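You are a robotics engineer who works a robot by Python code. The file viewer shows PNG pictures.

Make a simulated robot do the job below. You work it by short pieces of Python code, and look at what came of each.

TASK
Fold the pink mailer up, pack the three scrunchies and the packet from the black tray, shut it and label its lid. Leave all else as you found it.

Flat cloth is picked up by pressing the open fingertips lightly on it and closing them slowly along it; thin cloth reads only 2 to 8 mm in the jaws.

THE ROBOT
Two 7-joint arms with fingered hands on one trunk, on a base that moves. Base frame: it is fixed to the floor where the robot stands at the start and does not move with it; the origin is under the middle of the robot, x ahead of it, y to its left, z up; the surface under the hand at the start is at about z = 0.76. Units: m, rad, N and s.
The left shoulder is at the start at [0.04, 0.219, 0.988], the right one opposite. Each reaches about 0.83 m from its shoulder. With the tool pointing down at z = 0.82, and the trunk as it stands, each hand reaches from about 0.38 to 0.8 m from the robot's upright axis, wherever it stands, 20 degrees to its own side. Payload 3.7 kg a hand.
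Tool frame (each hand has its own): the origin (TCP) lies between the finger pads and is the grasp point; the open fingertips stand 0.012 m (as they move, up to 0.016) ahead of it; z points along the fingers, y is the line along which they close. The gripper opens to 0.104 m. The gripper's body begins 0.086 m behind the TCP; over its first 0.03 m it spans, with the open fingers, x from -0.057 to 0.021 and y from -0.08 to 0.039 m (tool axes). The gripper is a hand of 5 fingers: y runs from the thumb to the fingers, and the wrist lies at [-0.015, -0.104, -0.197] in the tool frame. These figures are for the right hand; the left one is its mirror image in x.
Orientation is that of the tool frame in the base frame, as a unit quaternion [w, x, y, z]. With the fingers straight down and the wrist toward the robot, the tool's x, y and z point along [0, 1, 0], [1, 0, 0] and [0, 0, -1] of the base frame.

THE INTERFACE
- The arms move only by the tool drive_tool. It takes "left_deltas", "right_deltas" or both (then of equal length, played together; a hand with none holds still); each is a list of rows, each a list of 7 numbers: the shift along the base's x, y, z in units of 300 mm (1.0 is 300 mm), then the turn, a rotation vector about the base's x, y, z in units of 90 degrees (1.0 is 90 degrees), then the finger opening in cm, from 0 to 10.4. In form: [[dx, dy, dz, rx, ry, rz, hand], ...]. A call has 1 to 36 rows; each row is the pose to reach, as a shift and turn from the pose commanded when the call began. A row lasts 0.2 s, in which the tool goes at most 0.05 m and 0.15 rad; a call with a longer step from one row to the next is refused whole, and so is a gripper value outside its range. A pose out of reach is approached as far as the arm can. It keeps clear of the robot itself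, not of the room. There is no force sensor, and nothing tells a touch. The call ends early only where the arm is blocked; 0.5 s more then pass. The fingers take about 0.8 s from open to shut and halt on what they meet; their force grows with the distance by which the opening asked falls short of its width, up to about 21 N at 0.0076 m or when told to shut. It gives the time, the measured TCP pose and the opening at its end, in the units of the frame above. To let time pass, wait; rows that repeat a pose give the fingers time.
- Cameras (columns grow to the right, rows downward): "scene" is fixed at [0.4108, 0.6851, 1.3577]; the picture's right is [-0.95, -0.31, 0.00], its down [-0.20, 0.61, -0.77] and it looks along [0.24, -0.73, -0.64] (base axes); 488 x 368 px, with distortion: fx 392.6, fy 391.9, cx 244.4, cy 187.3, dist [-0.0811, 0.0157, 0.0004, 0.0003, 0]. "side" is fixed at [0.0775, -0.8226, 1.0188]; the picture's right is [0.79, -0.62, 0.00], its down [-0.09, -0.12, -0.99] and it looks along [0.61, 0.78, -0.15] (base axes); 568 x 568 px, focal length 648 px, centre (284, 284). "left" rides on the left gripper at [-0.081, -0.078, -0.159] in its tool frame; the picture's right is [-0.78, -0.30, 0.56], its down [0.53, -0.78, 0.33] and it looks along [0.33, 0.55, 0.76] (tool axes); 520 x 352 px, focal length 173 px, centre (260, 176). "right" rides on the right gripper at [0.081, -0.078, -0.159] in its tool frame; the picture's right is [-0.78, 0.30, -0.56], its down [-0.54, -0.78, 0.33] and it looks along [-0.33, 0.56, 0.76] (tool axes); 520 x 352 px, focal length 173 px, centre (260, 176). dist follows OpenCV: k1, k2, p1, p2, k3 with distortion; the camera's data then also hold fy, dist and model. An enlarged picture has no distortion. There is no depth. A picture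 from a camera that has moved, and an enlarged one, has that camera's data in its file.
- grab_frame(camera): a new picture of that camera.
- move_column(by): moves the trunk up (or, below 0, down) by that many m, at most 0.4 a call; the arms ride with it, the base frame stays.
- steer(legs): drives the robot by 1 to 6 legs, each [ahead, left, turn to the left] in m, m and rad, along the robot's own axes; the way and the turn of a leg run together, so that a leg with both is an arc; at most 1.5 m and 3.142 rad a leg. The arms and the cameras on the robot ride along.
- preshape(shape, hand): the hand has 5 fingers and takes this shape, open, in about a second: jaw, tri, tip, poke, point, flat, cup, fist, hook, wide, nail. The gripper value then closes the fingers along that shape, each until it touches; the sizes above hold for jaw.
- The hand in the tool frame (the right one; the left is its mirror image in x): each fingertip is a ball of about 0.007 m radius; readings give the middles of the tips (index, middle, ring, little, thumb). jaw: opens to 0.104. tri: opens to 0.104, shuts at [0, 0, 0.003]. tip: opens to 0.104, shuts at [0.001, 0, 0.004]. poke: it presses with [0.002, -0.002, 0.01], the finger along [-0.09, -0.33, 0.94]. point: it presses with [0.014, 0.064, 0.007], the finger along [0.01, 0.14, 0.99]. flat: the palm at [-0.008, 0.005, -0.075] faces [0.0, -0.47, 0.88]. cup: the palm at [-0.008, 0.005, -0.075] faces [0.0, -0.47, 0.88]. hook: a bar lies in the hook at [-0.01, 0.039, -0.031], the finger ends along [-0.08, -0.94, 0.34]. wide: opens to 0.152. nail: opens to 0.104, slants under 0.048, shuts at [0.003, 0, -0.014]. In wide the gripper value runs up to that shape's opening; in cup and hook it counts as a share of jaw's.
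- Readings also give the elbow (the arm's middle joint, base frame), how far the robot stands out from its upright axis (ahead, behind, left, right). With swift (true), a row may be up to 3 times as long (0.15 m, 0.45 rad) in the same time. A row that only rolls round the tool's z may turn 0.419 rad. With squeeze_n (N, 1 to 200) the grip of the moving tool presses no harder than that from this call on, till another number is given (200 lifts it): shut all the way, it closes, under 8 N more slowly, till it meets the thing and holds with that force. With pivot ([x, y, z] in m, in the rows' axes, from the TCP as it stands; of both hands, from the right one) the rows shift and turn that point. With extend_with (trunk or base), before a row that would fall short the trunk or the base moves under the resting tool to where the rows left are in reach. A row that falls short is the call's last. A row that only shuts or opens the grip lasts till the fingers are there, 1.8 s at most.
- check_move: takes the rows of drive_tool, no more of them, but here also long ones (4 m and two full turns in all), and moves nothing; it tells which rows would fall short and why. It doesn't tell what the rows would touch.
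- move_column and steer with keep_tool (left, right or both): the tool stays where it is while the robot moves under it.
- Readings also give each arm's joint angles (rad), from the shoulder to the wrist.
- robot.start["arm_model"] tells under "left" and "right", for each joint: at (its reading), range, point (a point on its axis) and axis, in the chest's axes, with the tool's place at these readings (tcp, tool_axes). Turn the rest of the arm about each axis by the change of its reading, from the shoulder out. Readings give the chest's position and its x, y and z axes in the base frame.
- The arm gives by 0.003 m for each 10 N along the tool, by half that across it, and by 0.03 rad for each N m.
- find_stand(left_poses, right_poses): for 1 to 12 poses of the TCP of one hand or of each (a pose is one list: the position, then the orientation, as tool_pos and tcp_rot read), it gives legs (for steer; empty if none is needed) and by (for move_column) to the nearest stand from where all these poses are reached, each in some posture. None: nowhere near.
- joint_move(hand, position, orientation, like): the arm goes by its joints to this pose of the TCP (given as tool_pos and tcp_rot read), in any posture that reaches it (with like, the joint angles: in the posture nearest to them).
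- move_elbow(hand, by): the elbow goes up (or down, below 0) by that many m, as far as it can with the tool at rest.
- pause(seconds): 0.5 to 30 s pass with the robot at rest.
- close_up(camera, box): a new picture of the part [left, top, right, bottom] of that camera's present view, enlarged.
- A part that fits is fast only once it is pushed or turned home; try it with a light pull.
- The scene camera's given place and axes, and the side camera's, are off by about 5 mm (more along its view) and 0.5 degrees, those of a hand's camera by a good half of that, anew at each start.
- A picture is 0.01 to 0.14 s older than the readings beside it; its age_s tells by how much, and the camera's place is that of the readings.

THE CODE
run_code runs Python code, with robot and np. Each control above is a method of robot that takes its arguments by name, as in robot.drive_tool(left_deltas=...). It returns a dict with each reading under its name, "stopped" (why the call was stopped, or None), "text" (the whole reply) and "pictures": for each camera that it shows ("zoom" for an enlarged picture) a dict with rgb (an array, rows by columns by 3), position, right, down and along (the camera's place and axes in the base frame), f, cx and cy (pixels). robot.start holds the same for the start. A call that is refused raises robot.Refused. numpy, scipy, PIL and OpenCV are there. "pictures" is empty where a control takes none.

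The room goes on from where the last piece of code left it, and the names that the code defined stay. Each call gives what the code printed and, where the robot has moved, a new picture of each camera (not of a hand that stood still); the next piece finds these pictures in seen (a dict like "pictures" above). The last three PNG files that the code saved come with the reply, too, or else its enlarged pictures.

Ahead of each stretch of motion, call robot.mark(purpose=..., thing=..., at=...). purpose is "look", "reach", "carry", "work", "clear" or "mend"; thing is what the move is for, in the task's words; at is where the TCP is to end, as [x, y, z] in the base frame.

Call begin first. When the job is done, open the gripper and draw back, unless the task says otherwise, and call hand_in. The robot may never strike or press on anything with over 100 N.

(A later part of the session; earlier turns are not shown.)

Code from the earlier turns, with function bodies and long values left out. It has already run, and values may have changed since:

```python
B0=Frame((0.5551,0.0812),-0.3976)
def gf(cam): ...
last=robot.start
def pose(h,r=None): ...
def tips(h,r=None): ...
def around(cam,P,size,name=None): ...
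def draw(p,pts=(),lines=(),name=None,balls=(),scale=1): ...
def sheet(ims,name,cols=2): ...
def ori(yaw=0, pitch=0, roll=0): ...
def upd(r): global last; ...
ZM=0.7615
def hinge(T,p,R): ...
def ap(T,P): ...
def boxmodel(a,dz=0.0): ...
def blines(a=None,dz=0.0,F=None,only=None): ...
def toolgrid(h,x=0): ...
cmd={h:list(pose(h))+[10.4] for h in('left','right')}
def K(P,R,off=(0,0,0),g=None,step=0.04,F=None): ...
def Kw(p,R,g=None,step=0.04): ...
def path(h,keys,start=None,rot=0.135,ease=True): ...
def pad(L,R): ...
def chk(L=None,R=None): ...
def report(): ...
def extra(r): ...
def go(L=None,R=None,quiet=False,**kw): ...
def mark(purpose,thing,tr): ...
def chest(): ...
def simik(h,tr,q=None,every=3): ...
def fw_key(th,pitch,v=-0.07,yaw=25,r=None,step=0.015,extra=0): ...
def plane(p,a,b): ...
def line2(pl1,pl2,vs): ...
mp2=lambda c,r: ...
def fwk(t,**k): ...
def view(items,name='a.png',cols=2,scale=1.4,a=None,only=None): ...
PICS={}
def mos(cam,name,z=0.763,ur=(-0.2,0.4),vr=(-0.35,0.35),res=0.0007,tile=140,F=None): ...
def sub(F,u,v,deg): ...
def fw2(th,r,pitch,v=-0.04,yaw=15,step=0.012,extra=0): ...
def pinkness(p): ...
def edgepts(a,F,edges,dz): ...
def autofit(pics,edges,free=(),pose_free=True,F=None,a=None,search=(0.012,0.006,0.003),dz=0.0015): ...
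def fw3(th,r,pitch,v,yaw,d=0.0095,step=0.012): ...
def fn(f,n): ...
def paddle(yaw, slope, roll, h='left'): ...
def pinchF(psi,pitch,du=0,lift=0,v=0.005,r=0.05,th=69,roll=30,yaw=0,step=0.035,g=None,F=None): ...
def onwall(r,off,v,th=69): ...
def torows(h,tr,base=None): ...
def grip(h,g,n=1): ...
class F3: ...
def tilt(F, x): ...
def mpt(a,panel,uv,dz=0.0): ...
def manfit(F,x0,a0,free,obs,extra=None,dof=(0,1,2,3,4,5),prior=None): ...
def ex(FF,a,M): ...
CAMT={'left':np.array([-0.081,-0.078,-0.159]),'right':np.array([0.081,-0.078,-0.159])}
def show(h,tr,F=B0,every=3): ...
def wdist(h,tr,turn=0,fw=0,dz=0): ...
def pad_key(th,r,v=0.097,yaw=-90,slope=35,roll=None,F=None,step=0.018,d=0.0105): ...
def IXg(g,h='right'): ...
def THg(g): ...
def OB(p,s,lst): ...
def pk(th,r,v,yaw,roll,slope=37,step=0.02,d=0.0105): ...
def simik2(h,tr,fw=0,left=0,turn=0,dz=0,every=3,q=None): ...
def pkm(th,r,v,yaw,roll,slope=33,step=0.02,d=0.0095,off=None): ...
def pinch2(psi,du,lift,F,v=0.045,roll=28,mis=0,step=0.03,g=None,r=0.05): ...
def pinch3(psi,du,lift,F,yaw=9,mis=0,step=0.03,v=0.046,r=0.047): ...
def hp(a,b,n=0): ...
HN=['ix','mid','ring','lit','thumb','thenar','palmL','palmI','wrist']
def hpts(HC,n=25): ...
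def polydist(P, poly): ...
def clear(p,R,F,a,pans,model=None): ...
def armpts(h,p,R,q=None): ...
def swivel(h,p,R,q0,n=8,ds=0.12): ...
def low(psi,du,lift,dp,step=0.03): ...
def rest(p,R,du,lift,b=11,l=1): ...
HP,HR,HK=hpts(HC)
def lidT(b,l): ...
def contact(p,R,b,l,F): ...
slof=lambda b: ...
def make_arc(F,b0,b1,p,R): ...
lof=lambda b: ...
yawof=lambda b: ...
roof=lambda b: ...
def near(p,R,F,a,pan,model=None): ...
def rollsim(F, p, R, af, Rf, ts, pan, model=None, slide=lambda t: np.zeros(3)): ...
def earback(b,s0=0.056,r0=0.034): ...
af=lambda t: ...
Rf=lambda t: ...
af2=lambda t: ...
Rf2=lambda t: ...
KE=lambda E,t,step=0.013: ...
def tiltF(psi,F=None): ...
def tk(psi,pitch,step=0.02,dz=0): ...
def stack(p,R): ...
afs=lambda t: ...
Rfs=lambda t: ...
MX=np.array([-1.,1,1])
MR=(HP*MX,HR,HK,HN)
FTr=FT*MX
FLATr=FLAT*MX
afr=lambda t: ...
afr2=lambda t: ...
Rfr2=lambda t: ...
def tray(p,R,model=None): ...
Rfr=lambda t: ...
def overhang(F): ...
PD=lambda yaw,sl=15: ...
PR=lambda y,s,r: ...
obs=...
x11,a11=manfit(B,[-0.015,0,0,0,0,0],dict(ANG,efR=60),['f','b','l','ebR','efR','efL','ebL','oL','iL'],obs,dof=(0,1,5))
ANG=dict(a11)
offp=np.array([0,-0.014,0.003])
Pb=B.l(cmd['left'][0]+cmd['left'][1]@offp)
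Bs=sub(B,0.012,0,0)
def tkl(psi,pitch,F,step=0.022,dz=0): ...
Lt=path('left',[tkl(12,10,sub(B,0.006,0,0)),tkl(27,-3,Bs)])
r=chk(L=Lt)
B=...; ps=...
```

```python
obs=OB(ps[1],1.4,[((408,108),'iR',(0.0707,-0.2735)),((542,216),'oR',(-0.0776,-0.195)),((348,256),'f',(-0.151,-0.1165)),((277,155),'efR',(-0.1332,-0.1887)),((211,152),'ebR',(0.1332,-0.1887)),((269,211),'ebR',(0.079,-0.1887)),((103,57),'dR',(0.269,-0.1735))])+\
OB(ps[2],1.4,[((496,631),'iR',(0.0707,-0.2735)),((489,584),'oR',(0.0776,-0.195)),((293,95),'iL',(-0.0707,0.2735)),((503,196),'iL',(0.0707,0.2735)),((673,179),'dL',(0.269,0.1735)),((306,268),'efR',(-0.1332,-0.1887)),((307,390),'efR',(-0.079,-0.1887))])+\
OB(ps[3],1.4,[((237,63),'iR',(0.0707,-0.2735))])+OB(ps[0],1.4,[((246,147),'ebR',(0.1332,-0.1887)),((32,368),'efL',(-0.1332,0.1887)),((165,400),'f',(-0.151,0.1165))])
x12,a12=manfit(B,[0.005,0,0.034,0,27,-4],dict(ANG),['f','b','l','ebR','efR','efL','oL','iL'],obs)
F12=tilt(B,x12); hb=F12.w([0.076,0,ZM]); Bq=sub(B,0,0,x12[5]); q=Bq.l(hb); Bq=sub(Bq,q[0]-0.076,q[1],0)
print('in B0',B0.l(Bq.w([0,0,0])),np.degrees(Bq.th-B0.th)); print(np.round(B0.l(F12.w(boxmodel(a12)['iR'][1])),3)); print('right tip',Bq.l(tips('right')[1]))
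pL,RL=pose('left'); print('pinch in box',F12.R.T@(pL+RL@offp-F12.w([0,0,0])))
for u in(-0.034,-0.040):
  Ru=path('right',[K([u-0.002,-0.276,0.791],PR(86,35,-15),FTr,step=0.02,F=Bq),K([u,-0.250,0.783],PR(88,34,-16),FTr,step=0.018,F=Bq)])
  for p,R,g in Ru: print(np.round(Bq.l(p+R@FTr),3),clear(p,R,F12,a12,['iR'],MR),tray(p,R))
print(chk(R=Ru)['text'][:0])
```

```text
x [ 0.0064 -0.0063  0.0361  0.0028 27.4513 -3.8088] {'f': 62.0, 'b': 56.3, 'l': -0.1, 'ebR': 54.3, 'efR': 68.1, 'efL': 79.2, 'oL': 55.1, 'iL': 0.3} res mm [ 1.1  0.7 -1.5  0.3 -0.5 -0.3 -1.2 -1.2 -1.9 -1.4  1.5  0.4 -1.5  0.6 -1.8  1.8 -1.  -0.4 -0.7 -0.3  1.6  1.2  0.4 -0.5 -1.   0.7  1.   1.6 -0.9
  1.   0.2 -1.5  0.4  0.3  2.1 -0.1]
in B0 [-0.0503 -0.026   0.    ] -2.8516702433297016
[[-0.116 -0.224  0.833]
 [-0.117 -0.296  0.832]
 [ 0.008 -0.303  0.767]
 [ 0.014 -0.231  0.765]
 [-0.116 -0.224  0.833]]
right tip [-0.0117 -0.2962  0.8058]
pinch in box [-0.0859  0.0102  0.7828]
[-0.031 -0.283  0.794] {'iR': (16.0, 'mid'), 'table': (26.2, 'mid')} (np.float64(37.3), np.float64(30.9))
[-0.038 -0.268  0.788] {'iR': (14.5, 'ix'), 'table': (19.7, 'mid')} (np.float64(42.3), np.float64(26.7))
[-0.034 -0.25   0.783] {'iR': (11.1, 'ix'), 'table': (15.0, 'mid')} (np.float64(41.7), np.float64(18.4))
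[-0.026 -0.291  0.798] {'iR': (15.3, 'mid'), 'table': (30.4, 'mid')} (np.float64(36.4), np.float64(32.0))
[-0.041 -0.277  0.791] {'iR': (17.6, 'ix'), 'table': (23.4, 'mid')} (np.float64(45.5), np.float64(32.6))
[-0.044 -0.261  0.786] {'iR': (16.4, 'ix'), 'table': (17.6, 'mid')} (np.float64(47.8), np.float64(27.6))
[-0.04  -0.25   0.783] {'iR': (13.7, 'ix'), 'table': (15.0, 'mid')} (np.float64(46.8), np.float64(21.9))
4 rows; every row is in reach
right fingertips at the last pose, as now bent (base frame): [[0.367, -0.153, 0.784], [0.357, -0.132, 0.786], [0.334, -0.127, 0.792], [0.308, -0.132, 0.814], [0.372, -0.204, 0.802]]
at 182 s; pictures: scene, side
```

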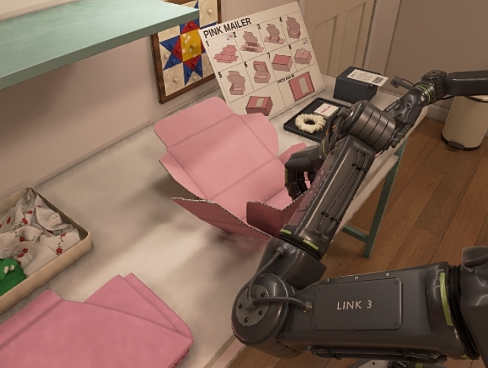

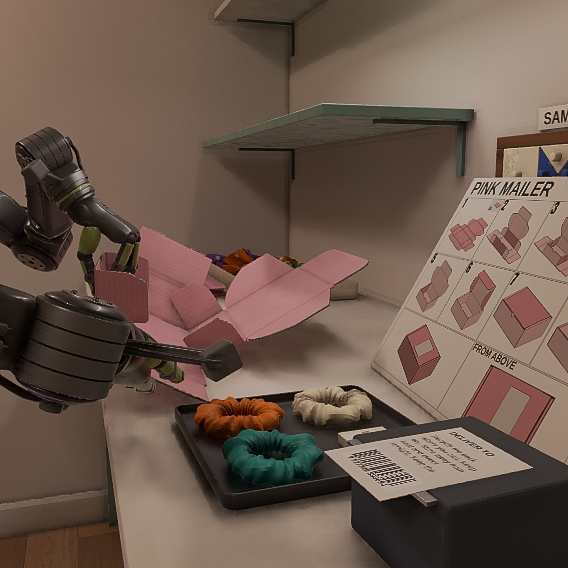

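```python
B=Bq; ANG=dict(a12); Pb=np.array([-0.0859,0.0102,0.7828])
Ru=path('right',[K([-0.029,-0.274,0.790],PR(86,35,-15),FTr,step=0.02),K([-0.031,-0.250,0.783],PR(88,34,-16),FTr,step=0.018)])
mark('reach','pink mailer (under its right side flap)',Ru); go(R=Ru,quiet=True)
def tkl(psi,pitch,step=0.022,dz=0): 
    R=B.R@ori(-9.5,pitch,0); return Kw(tiltF(psi).w(Pb)+[0,0,dz]-R@offp,R,step=step)
Ld=path('left',[tkl(14,8),tkl(5,15,0.02),tkl(0,19,0.012,0.001)])
Rd=path('right',[K([-0.029,-0.250,0.781],PR(89,34,-8),FTr,step=0.01),K([-0.027,-0.250,0.780],PR(90,34,0),FTr,step=0.01)],rot=0.06)
print([tray(p,R) for p,R,g in Rd][-1])
mark('carry','pink mailer',Ld); go(L=Ld,R=Rd)
tgt=K([-0.018,-0.004,0.7610],ori(-12,4,0),IXg(10.4,'left'),step=0.011)
mark('reach','pink mailer (hold its floor down)',tgt['p'])
o1=[[cmd['left'][0]+B.R@np.array([-0.005,0,0.001]),cmd['left'][1],4.0]]*2
Lh=path('left',[K([-0.035,0.0,0.795],ori(-11,12,0),IXg(7.5,'left'),g=7.5,step=0.02),K([-0.020,-0.004,0.786],ori(-12,5,0),IXg(10.4,'left'),g=10.4,step=0.02),tgt],start=o1[-1])
for p,R,g in o1+Lh: print(np.round(B.l(p+R@IXg(g,'left')),3),np.round(B.l(p+R@THg(g)),3),round(g,1))
go(L=o1+Lh,squeeze_n=200); print('left tips',np.round(B.l(tips('left')),3)); print('right tips',np.round(B.l(tips('right')),3))
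view([('scene',[0.0,-0.1,0.80],220),('left',[0.0,-0.15,0.79],330),('side',[0.04,-0.1,0.82],260),('right',[0.0,-0.2,0.79],260)],a=dict(ANG,oR=10,iR=10))
```

```text
>> right joints allow a turn about the tool's z of: [1.047, -3.491]
(np.float64(40.9), np.float64(23.3))
  >> left joints allow a turn about the tool's z of: [5.236, -1.047]
  >> right joints allow a turn about the tool's z of: [0.698, -2.967]
left tcp [-0.0751  0.0064  0.7928] err mm [-1.2 -1.7  1.6] rot [ 0.004  0.004 -0.004] w 0.0019 q [ 0.64  0.46 -1.35  2.31 -0.18 -1.61  1.2 ] elb [-0.25  0.33  0.87]
right tcp [-0.0157 -0.2825  0.8815] err mm [ 0.7  0.3 -1. ] rot [-0.     0.003  0.001] w 0.0959 q [ 0.38  1.11 -0.59  1.35  2.62 -1.44  1.34] elb [-0.31 -0.51  0.96]
[-0.054 -0.002  0.798] [-0.104  0.012  0.781] 4.0
[-0.054 -0.002  0.798] [-0.104  0.012  0.781] 4.0
[-0.045  0.     0.797] [-0.111  0.018  0.78 ] 5.6
[-0.03  -0.001  0.793] [-0.125  0.024  0.778] 8.5
[-0.02  -0.004  0.783] [-0.134  0.026  0.775] 10.4
[-0.019 -0.004  0.77 ] [-0.133  0.026  0.763] 10.4
[-0.018 -0.004  0.761] [-0.132  0.026  0.754] 10.4
  >> left joints allow a turn about the tool's z of: [4.363, -0.524]
left tcp [-0.0758  0.0133  0.7669] err mm [-1.4 -0.8  6.5] rot [-0.005 -0.021 -0.006] w 0.0968 q [ 0.68  0.46 -1.25  2.22  0.15 -1.6   1.11] elb [-0.24  0.33  0.87]
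right tcp [-0.0169 -0.2843  0.8827] err mm [-0.5 -1.5  0.2] rot [-0.003  0.001 -0.001] w 0.0959 q [ 0.38  1.11 -0.59  1.35  2.62 -1.44  1.34] elb [-0.32 -0.51  0.96]
left tips [[-0.022 -0.004  0.769]
 [-0.014  0.011  0.769]
 [-0.011  0.028  0.773]
 [-0.013  0.044  0.791]
 [-0.136  0.027  0.76 ]]
right tips [[-0.004 -0.261  0.786]
 [-0.028 -0.252  0.779]
 [-0.05  -0.26   0.786]
 [-0.072 -0.281  0.802]
 [ 0.025 -0.3    0.812]]
at 187 s; pictures: scene, right, left, side, a.png
```

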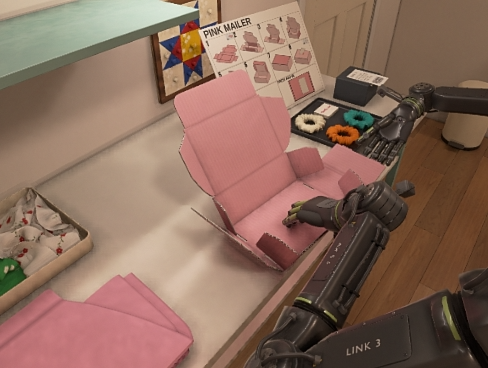

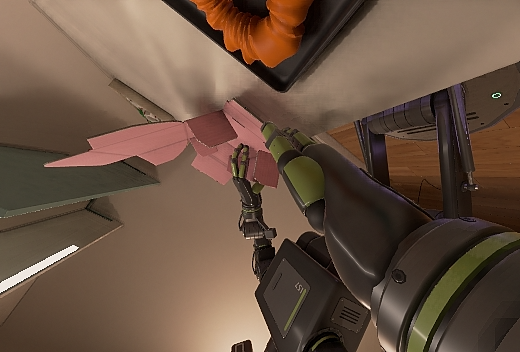

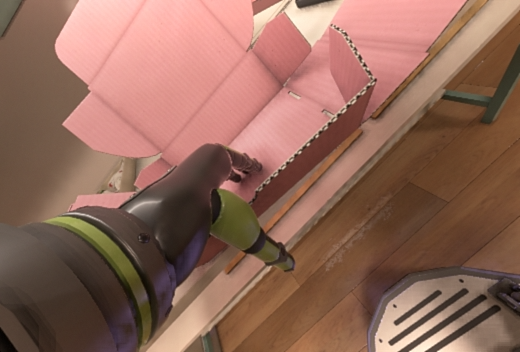

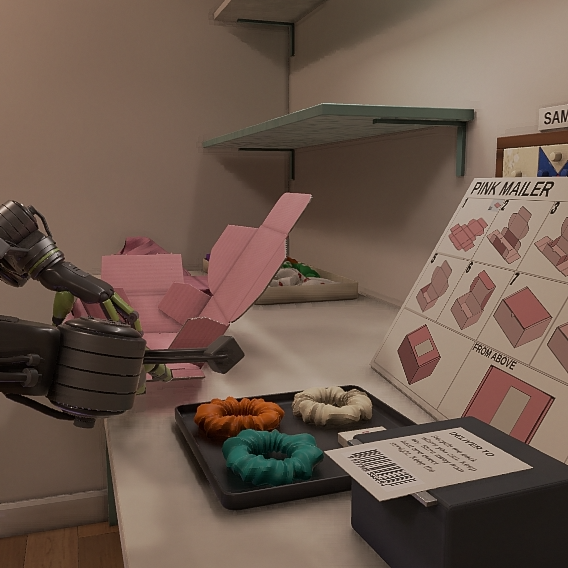

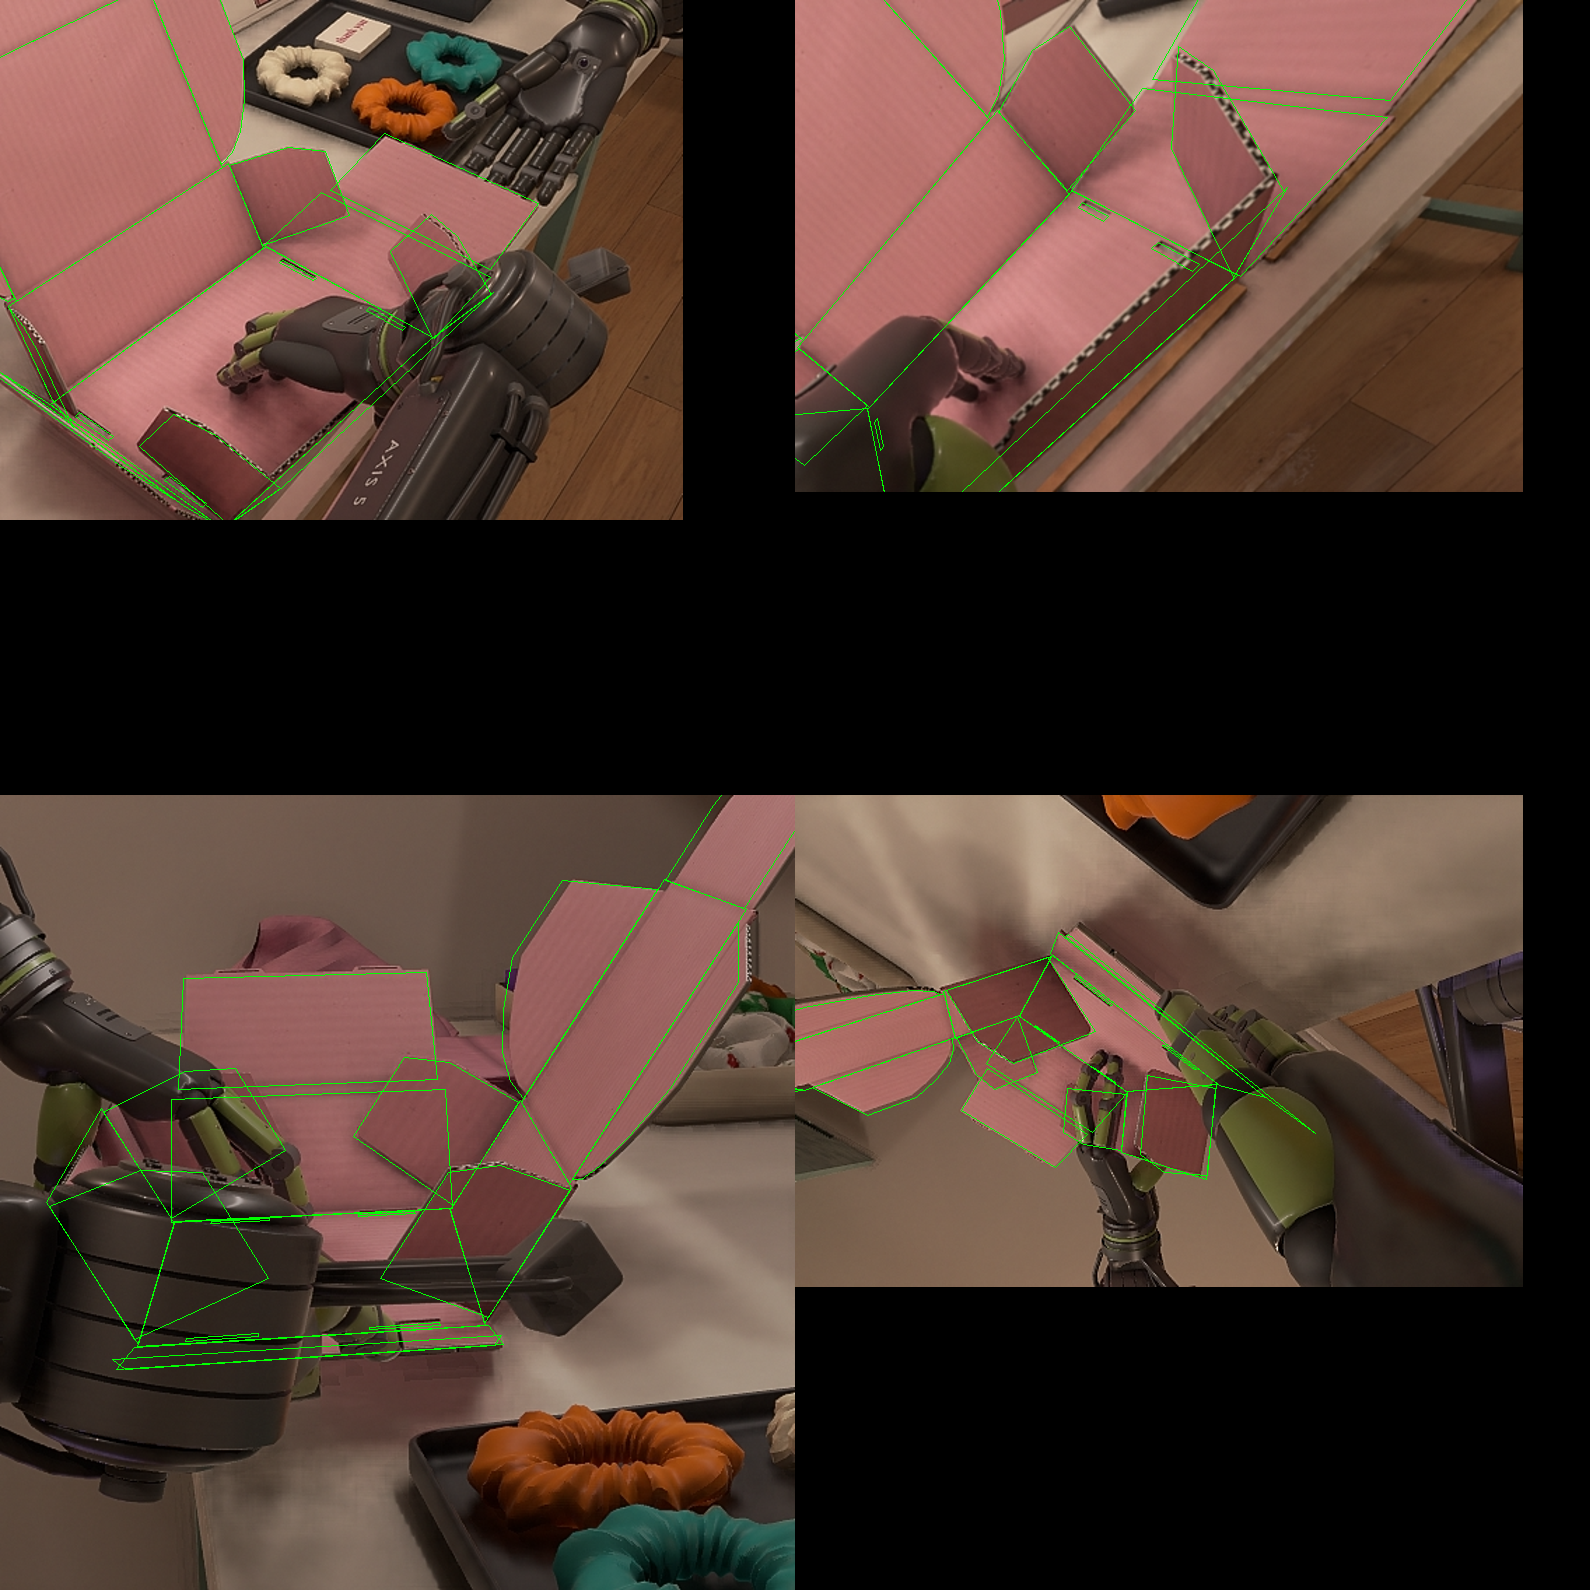

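```python
ANG.update(f=66,b=55.5,oR=10,iR=10)
pR,RR_=cmd['right'][:2]
afs=lambda t:dict(ANG,oR=np.interp(t,[0,30,60,100],[10,37,64,96]),iR=np.interp(t,[0,30,60,100],[10,22,35,52]))
Rfs=lambda t:PR(np.interp(t,[0,100],[90,88]),np.interp(t,[0,30,100],[34,36,48]),0)
print(near(pR,RR_,B,afs(0),'iR',MR)[:2])
S=rollsim(B,pR,RR_,afs,Rfs,list(range(0,101)),'iR',MR)
for t in range(0,101,20):
    p,R,cl,i=S[t]; print(t,HN[HK[i]],np.round(cl+[0,0.2012,0],3),clear(p,R,B,afs(t),['dR','oR'],MR),wdist('right',[[p,R,0]]),np.round(B.l(p+R@FTr),3))
Rs=path('right',[KE(S,t,0.016) for t in range(10,101,10)],rot=0.1)
Rrel=path('right',[KE(S,t,0.03) for t in (85,70,55,42)]+[K([-0.027,-0.245,0.866],PR(86,36,15),FTr,step=0.04),K([-0.024,-0.262,0.888],PR(86,28,70),FTr,step=0.04),K([-0.018,-0.255,0.905],PR(88,12,130),FTr,step=0.04),K([-0.018,-0.285,0.865],ori(90,42,0),step=0.04)],start=Rs[-1],rot=0.146)
aa=dict(ANG,oR=52,iR=20)
for p,R,g in Rrel[3::2]: print(np.round(B.l(p+R@FTr),3),clear(p,R,B,aa,['iR','dR'],MR),tray(p,R),np.round(B0.l(p+R@CAMT['right']),3))
simik2('right',Rs+Rrel,every=5); r=chk(R=Rs+Rrel)
```

```text
(np.float64(0.0003146872119637388), array([-0.0698, -0.2678,  0.8009]))
0 lit [-0.07  -0.072  0.   ] {'dR': (174.4, 'thumb'), 'oR': (46.6, 'mid'), 'table': (12.0, 'mid')} [0.505] [-0.027 -0.25   0.78 ]
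20 mid [-0.027 -0.044  0.   ] {'dR': (153.5, 'thumb'), 'oR': (41.5, 'mid'), 'table': (57.6, 'mid')} [0.471] [-0.027 -0.228  0.826]
40 mid [-0.027 -0.04  -0.   ] {'dR': (136.2, 'thumb'), 'oR': (37.6, 'mid'), 'table': (88.2, 'mid')} [0.438] [-0.027 -0.196  0.856]
60 mid [-0.027 -0.036  0.   ] {'dR': (124.5, 'thumb'), 'oR': (33.9, 'mid'), 'table': (104.5, 'mid')} [0.409] [-0.027 -0.157  0.873]
80 mid [-0.027 -0.032 -0.   ] {'dR': (119.4, 'thumb'), 'oR': (30.5, 'mid'), 'table': (106.3, 'mid')} [0.389] [-0.027 -0.121  0.874]
100 mid [-0.027 -0.029  0.   ] {'dR': (114.9, 'thumb'), 'oR': (27.2, 'mid'), 'table': (97.3, 'mid')} [0.377] [-0.027 -0.089  0.865]
[-0.027 -0.176  0.866] {'iR': (-8.6, 'ring'), 'dR': (128.5, 'thumb'), 'table': (97.9, 'mid')} (np.float64(143.0), np.float64(124.9)) [-0.008 -0.405  0.982]
[-0.027 -0.238  0.865] {'iR': (44.5, 'mid'), 'dR': (160.6, 'ix'), 'table': (96.6, 'mid')} (np.float64(118.8), np.float64(99.1)) [-0.013 -0.466  0.986]
[-0.029 -0.258  0.869] {'iR': (61.6, 'mid'), 'dR': (174.5, 'ix'), 'table': (97.3, 'ring')} (np.float64(123.3), np.float64(100.6)) [-0.019 -0.476  1.006]
[-0.03  -0.264  0.875] {'iR': (66.4, 'mid'), 'dR': (182.8, 'ix'), 'table': (98.3, 'ring')} (np.float64(127.9), np.float64(105.0)) [-0.028 -0.473  1.027]
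[-0.028 -0.264  0.883] {'iR': (64.5, 'mid'), 'dR': (186.3, 'ix'), 'table': (99.5, 'lit')} (np.float64(126.3), np.float64(105.5)) [-0.037 -0.465  1.048]
[-0.019 -0.261  0.893] {'iR': (59.9, 'mid'), 'dR': (182.7, 'mid'), 'table': (102.7, 'lit')} (np.float64(115.6), np.float64(103.2)) [-0.048 -0.46   1.066]
[-0.01  -0.259  0.897] {'iR': (58.6, 'mid'), 'dR': (175.8, 'mid'), 'table': (102.1, 'lit')} (np.float64(101.8), np.float64(92.9)) [-0.067 -0.464  1.069]
[-0.008 -0.259  0.898] {'iR': (58.1, 'mid'), 'dR': (174.0, 'mid'), 'table': (101.2, 'lit')} (np.float64(92.9), np.float64(87.1)) [-0.091 -0.471  1.06 ]
[-0.014 -0.257  0.902] {'iR': (56.3, 'mid'), 'dR': (173.5, 'ring'), 'table': (106.4, 'lit')} (np.float64(94.8), np.float64(90.5)) [-0.118 -0.478  1.048]
[-0.019 -0.254  0.915] {'iR': (56.5, 'mid'), 'dR': (175.0, 'ring'), 'table': (122.5, 'lit')} (np.float64(108.2), np.float64(105.8)) [-0.15  -0.488  1.031]
[-0.016 -0.246  0.93 ] {'iR': (55.5, 'mid'), 'dR': (168.0, 'lit'), 'table': (141.1, 'lit')} (np.float64(123.4), np.float64(123.3)) [-0.171 -0.491  1.001]
[-0.011 -0.232  0.942] {'iR': (53.1, 'mid'), 'dR': (154.9, 'lit'), 'table': (143.1, 'thenar')} (np.float64(133.1), np.float64(135.6)) [-0.176 -0.482  0.963]
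[-0.007 -0.219  0.95 ] {'iR': (52.1, 'mid'), 'dR': (147.2, 'lit'), 'table': (132.5, 'thenar')} (np.float64(124.7), np.float64(124.9)) [-0.172 -0.47   0.931]
0 [ 0.37  1.1  -0.55  1.36  2.6  -1.44  1.37] err 0.000 0.00 elb [-0.39 -0.52  0.96] wr [-0.11 -0.53  0.89] d 0.499
5 [ 0.35  1.13 -0.4   1.64  2.5  -1.28  1.65] err 0.000 0.00 elb [-0.4  -0.53  0.97] wr [-0.11 -0.48  0.97] d 0.445
10 [ 0.49  1.05 -0.45  1.86  2.25 -1.13  1.99] err 0.000 0.00 elb [-0.37 -0.52  0.96] wr [-0.11 -0.4   1.02] d 0.397
15 [ 0.59  0.99 -0.54  1.93  2.09 -1.07  2.15] err 0.000 0.00 elb [-0.35 -0.5   0.95] wr [-0.11 -0.35  1.03] d 0.381
20 [ 0.28  1.07 -0.19  1.57  2.43 -1.49  1.54] err 0.000 0.00 elb [-0.4  -0.52  0.95] wr [-0.11 -0.51  0.98] d 0.461
25 [ 0.42  0.97 -0.15  1.37  2.33 -1.9   0.89] err 0.000 0.00 elb [-0.37 -0.5   0.94] wr [-0.08 -0.54  0.98] d 0.498
30 [ 0.62  0.96 -0.33  1.25  2.23 -2.01  0.14] err 0.000 0.00 elb [-0.34 -0.5   0.96] wr [-0.05 -0.54  1.  ] d 0.518
35 [ 0.59  1.   -0.36  1.29  2.15 -1.92 -0.63] err 0.000 0.00 elb [-0.35 -0.51  0.96] wr [-0.06 -0.54  0.99] d 0.512
40 [ 0.39  0.93 -0.16  1.37  2.23 -1.67 -1.24] err 0.000 0.00 elb [-0.37 -0.5   0.93] wr [-0.08 -0.53  0.96] d 0.498
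42 [ 0.37  0.85 -0.11  1.37  2.22 -1.63 -1.42] err 0.000 0.00 elb [-0.37 -0.48  0.91] wr [-0.08 -0.52  0.94] d 0.499
43 rows; every row is in reach
right fingertips at the last pose, as now bent (base frame): [[0.373, -0.118, 0.947], [0.398, -0.119, 0.95], [0.413, -0.136, 0.948], [0.422, -0.168, 0.939], [0.327, -0.146, 0.937]]
at 187 s; pictures: scene, side
```

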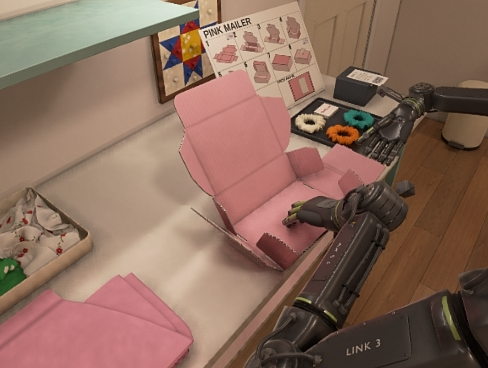

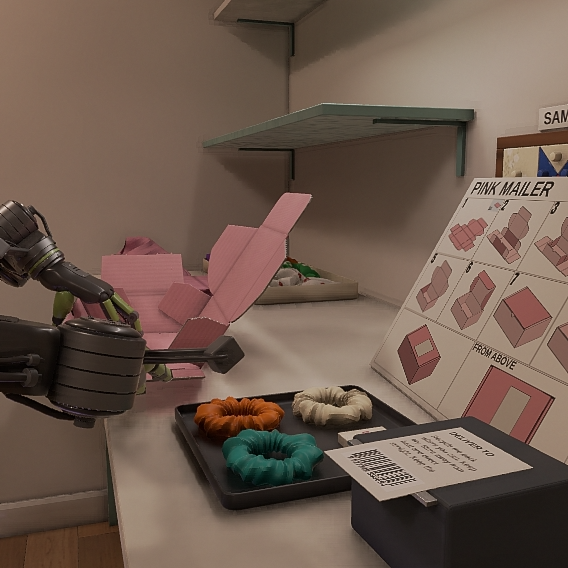

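```python
Rrel=path('right',[KE(S,t,0.03) for t in (85,70,55,42)]+[K([-0.027,-0.245,0.866],PR(84,36,15),FTr,step=0.04),K([-0.024,-0.262,0.888],PR(76,28,70),FTr,step=0.04),K([-0.018,-0.255,0.905],PR(77,12,130),FTr,step=0.04),K([-0.018,-0.288,0.862],ori(88,44,0),step=0.04)],start=Rs[-1],rot=0.146)
mark('work','pink mailer (raise its right side wall)',Rs)
if go(R=Rs):
    pk1=[gf('left'),gf('scene')]
    mark('reach','pink mailer (right inner wall)',Rrel)
    if go(R=Rrel): upd(robot.preshape(shape='jaw',hand='right')); report()
sheet([draw(p,lines=blines(afs(100),only=['oR','iR']),scale=1.5) for p in pk1],'b.png',2)
view([('scene',[0.0,-0.1,0.80],220),('left',[0.0,-0.15,0.82],330),('side',[0.04,-0.1,0.82],260),('right',[0.0,-0.2,0.82],330)],a=dict(ANG,oR=55,iR=18,ebR=70,efR=70))
```

```text
>> right joints allow a turn about the tool's z of: [1.571, -6.283]
left tcp [-0.074   0.0135  0.7676] err mm [ 0.4 -0.6  7.2] rot [-0.005 -0.031 -0.004] w 0.0966 q [ 0.68  0.46 -1.25  2.22  0.14 -1.59  1.11] elb [-0.24  0.33  0.87]
right tcp [-0.0166 -0.0985  0.9738] err mm [ 0.2 -2.3  1.1] rot [-0.006  0.004  0.004] w 0.0 q [ 0.75  1.05 -0.77  1.96  2.13 -0.96  2.15] elb [-0.26 -0.5   0.98]
  >> right joints allow a turn about the tool's z of: [4.538, -1.745]
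left tcp [-0.0738  0.0136  0.7676] err mm [ 0.5 -0.5  7.2] rot [-0.006 -0.03  -0.004] w 0.095 q [ 0.68  0.46 -1.25  2.22  0.14 -1.58  1.11] elb [-0.24  0.33  0.88]
right tcp [-0.0168 -0.2892  0.8627] err mm [ 1.2 -1.2  0.7] rot [0.004 0.004 0.   ] w 0.0 q [ 0.32  0.76  0.04  1.37  2.14 -1.68 -1.38] elb [-0.29 -0.45  0.89]
left tcp [-0.0742  0.0135  0.7677] err mm [ 0.1 -0.6  7.3] rot [-0.005 -0.028 -0.004] w 0.0957 q [ 0.68  0.46 -1.25  2.22  0.14 -1.58  1.11] elb [-0.24  0.33  0.88]
right tcp [-0.0172 -0.289   0.8627] err mm [ 0.8 -1.   0.7] rot [0.003 0.008 0.002] w 0.0971 q [ 0.32  0.76  0.04  1.37  2.14 -1.68 -1.38] elb [-0.3  -0.46  0.89]
at 201 s; pictures: scene, right, left, side, b.png, a.png
```

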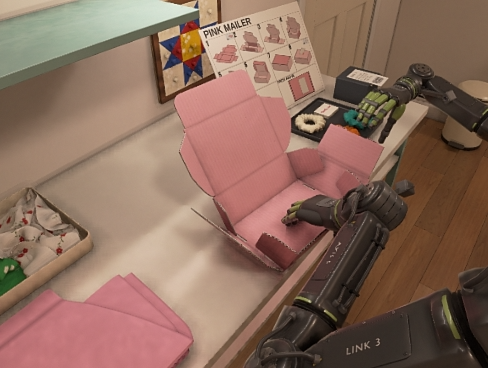

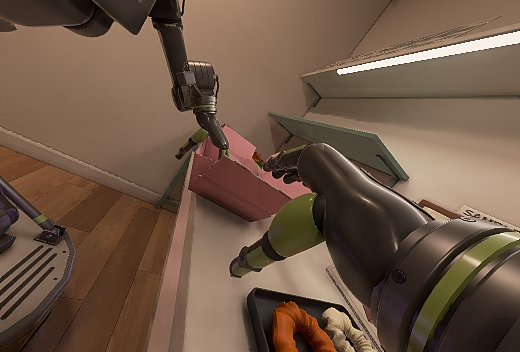

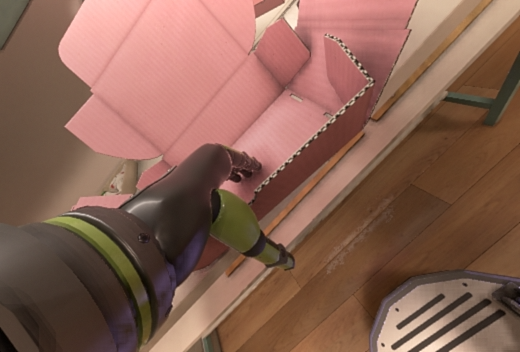

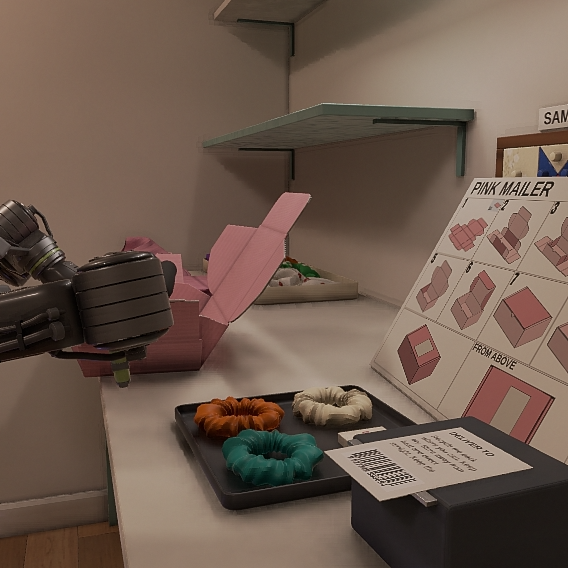

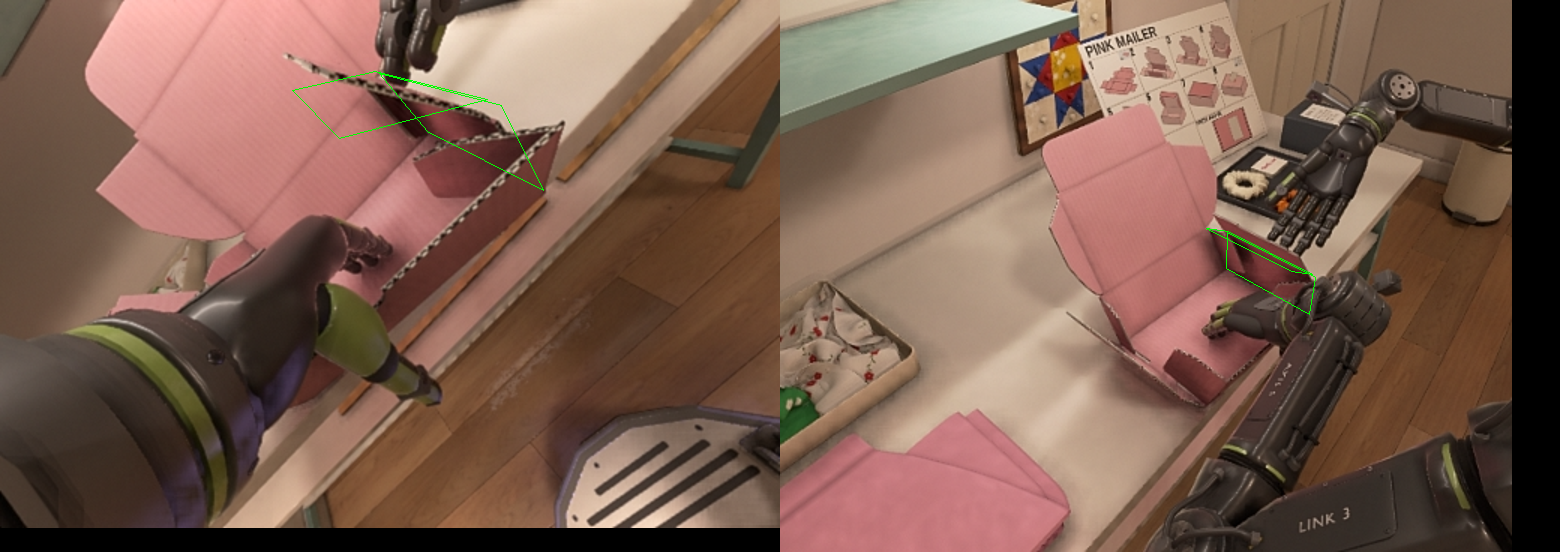

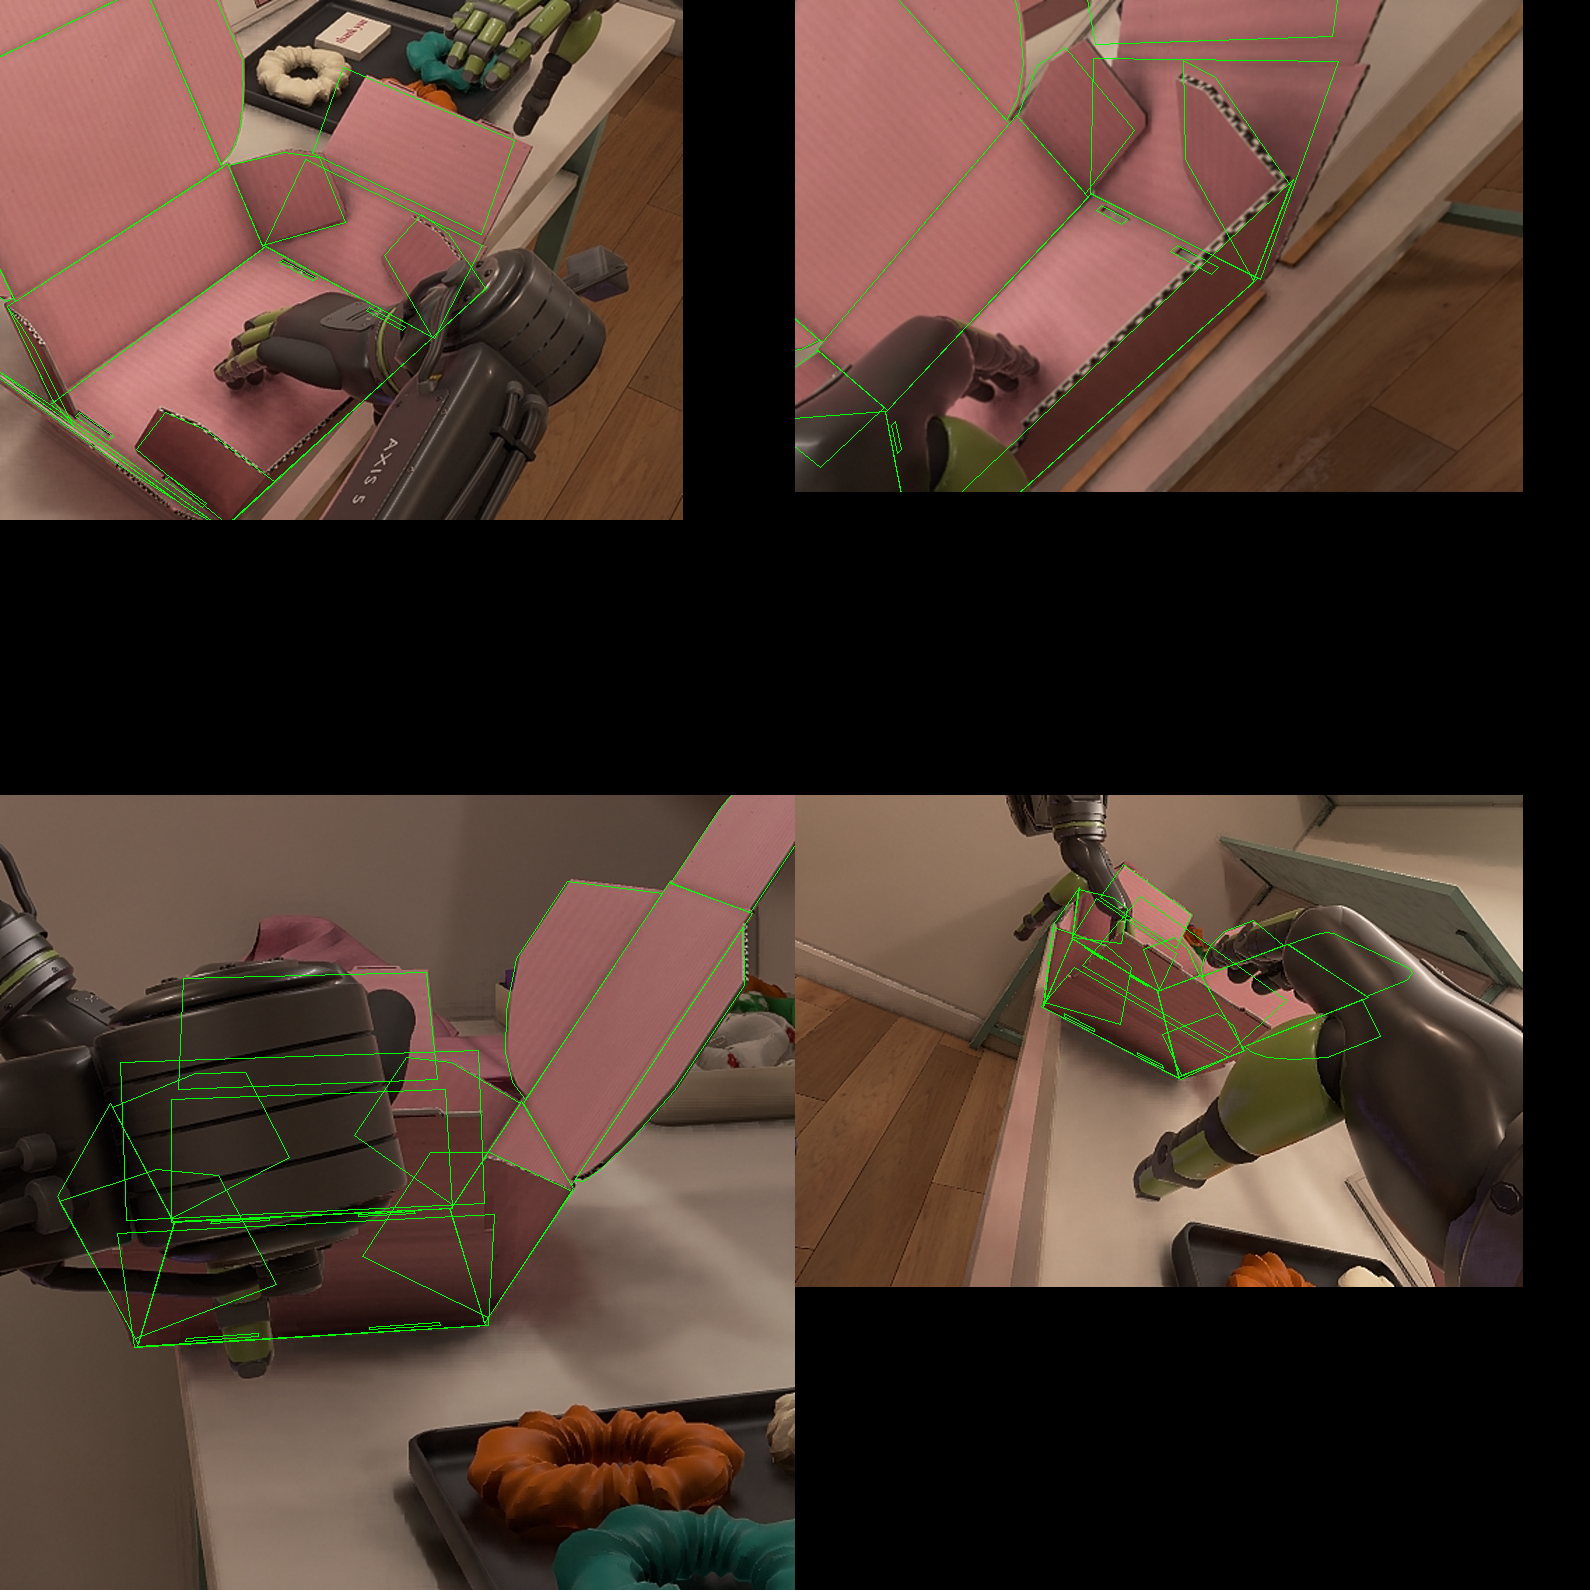

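```python
obs=OB(PICS[0],1.4,[((359,78),'iR',(0.0707,-0.2735)),((532,146),'iR',(-0.0707,-0.2735)),((298,267),'floor',(0.040,-0.1133)),((162,408),'efL',(-0.1332,0.1887))])+\
OB(PICS[1],1.4,[((574,66),'oR',(-0.0776,-0.195)),((323,57),'oR',(0.0776,-0.195)),((291,41),'ebR',(0.1332,-0.1887)),((351,121),'ebR',(0.079,-0.1887)),((385,76),'efR',(-0.1332,-0.1887)),((392,167),'efR',(-0.079,-0.1887)),((491,182),'f',(-0.151,-0.1165))])+\
OB(PICS[2],1.4,[((481,317),'iR',(0.0707,-0.2735)),((569,84),'dL',(0.269,0.1735)),((486,529),'floor',(0.076,-0.1195)),((134,551),'floor',(-0.076,-0.1195))])+\
OB(PICS[3],1.4,[((257,128),'iR',(-0.0707,-0.2735)),((476,233),'iR',(0.0707,-0.2735))])
x13,a13=manfit(B,[0,0,0,0,0,0],dict(ANG,oR=50,iR=5,ebR=65,efR=72),['f','b','ebR','efR','oR','iR'],obs,dof=(0,1,5))
B=sub(B,x13[0],x13[1],x13[5]); print('in B0',B0.l(B.w([0,0,0])),np.degrees(B.th-B0.th)); ANG=dict(a13)
def jawmodel(g,h='right'):
    y=g/200; C=[]; N=['ix','mid','ring','lit']
    T=[np.array([0.006,y+0.007,0.0035]),np.array([-0.011,y+0.007,0.004]),np.array([-0.0275,y+0.008,0.0]),np.array([-0.0425,y*0.9+0.010,-0.012-0.007*g/10.4])]
    Kn=[np.array([0.007,0.036,-0.072]),np.array([-0.011,0.038,-0.072]),np.array([-0.028,0.035,-0.074]),np.array([-0.044,0.029,-0.078])]
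    nm=[]
    for t,k,n in zip(T,Kn,N):
        d=t-k; o=np.array([0,d[2],-d[1]])/np.linalg.norm(d); m=(t+k)/2+0.08*d+o*(0.017-0.004*g/10.4)
        C+=[(t,t+(m-t)*0.2,0.0072),(t+(m-t)*0.2,m,0.0085),(m,k,0.009)]; nm+=[n,n+'2',n+'3']
    t=np.array([0,-y-0.008,0.0025]); k=np.array([0.004,-0.045,-0.085]); m=(t+k)/2+np.array([0,-0.006,0.004])
    C+=[(t,t+(m-t)*0.2,0.008),(t+(m-t)*0.2,m,0.010),(m,k,0.015)]; nm+=['th','th2','th3']
    for x in(0.006,-0.016,-0.040):
        C.append((np.array([x,0.028,-0.082]),np.array([x*0.7-0.005,-0.045,-0.125]),0.017)); nm.append('palm')
    C.append((np.array([-0.015,-0.055,-0.140]),np.array([-0.015,-0.104,-0.197]),0.038)); nm.append('wrist')
    C.append((np.array([0.081,-0.078,-0.159]),np.array([0.085,-0.088,-0.172]),0.02)); nm.append('cam')
    P,r,k=hpts(C,9); return (P*(MX if h=='left' else 1),r,k,nm)
ims=[]
for cam,h,g,s in [('left','right',10.4,200),('scene','right',10.4,110),('right','left',10.4,110),('side','left',10.4,190)]:
    p_,R_=pose(h); m=jawmodel(g,h); p=around(cam,p_+R_@np.array([0,0,-0.05]),s)
    ims.append(draw(p,balls=[(p_+R_@m[0][i],m[1][i]) for i in range(0,len(m[0]),4)],scale=1.3))
sheet(ims,'a.png',2)
```

```text
x [-0.0019  0.0023  0.      0.      0.     -1.6052] {'f': 67.6, 'b': 56.0, 'ebR': 61.9, 'efR': 70.9, 'oR': 45.1, 'iR': 5.9} res mm [12.3  0.9  5.6  5.1  3.4  5.5 -2.8  3.   1.4  2.5 -0.   0.8 -1.5 -1.5  2.2  2.1  0.4 -1.1 -0.2  1.7  0.2  3.5 -5.7  3.3  0.1  1.2 -5.7  0.9 -3.3
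 -0.6 35.1  2.5  5.6  7.5]
in B0 [-0.052  -0.0236  0.    ] -4.4568864408733235
at 204 s; pictures: a.png
```

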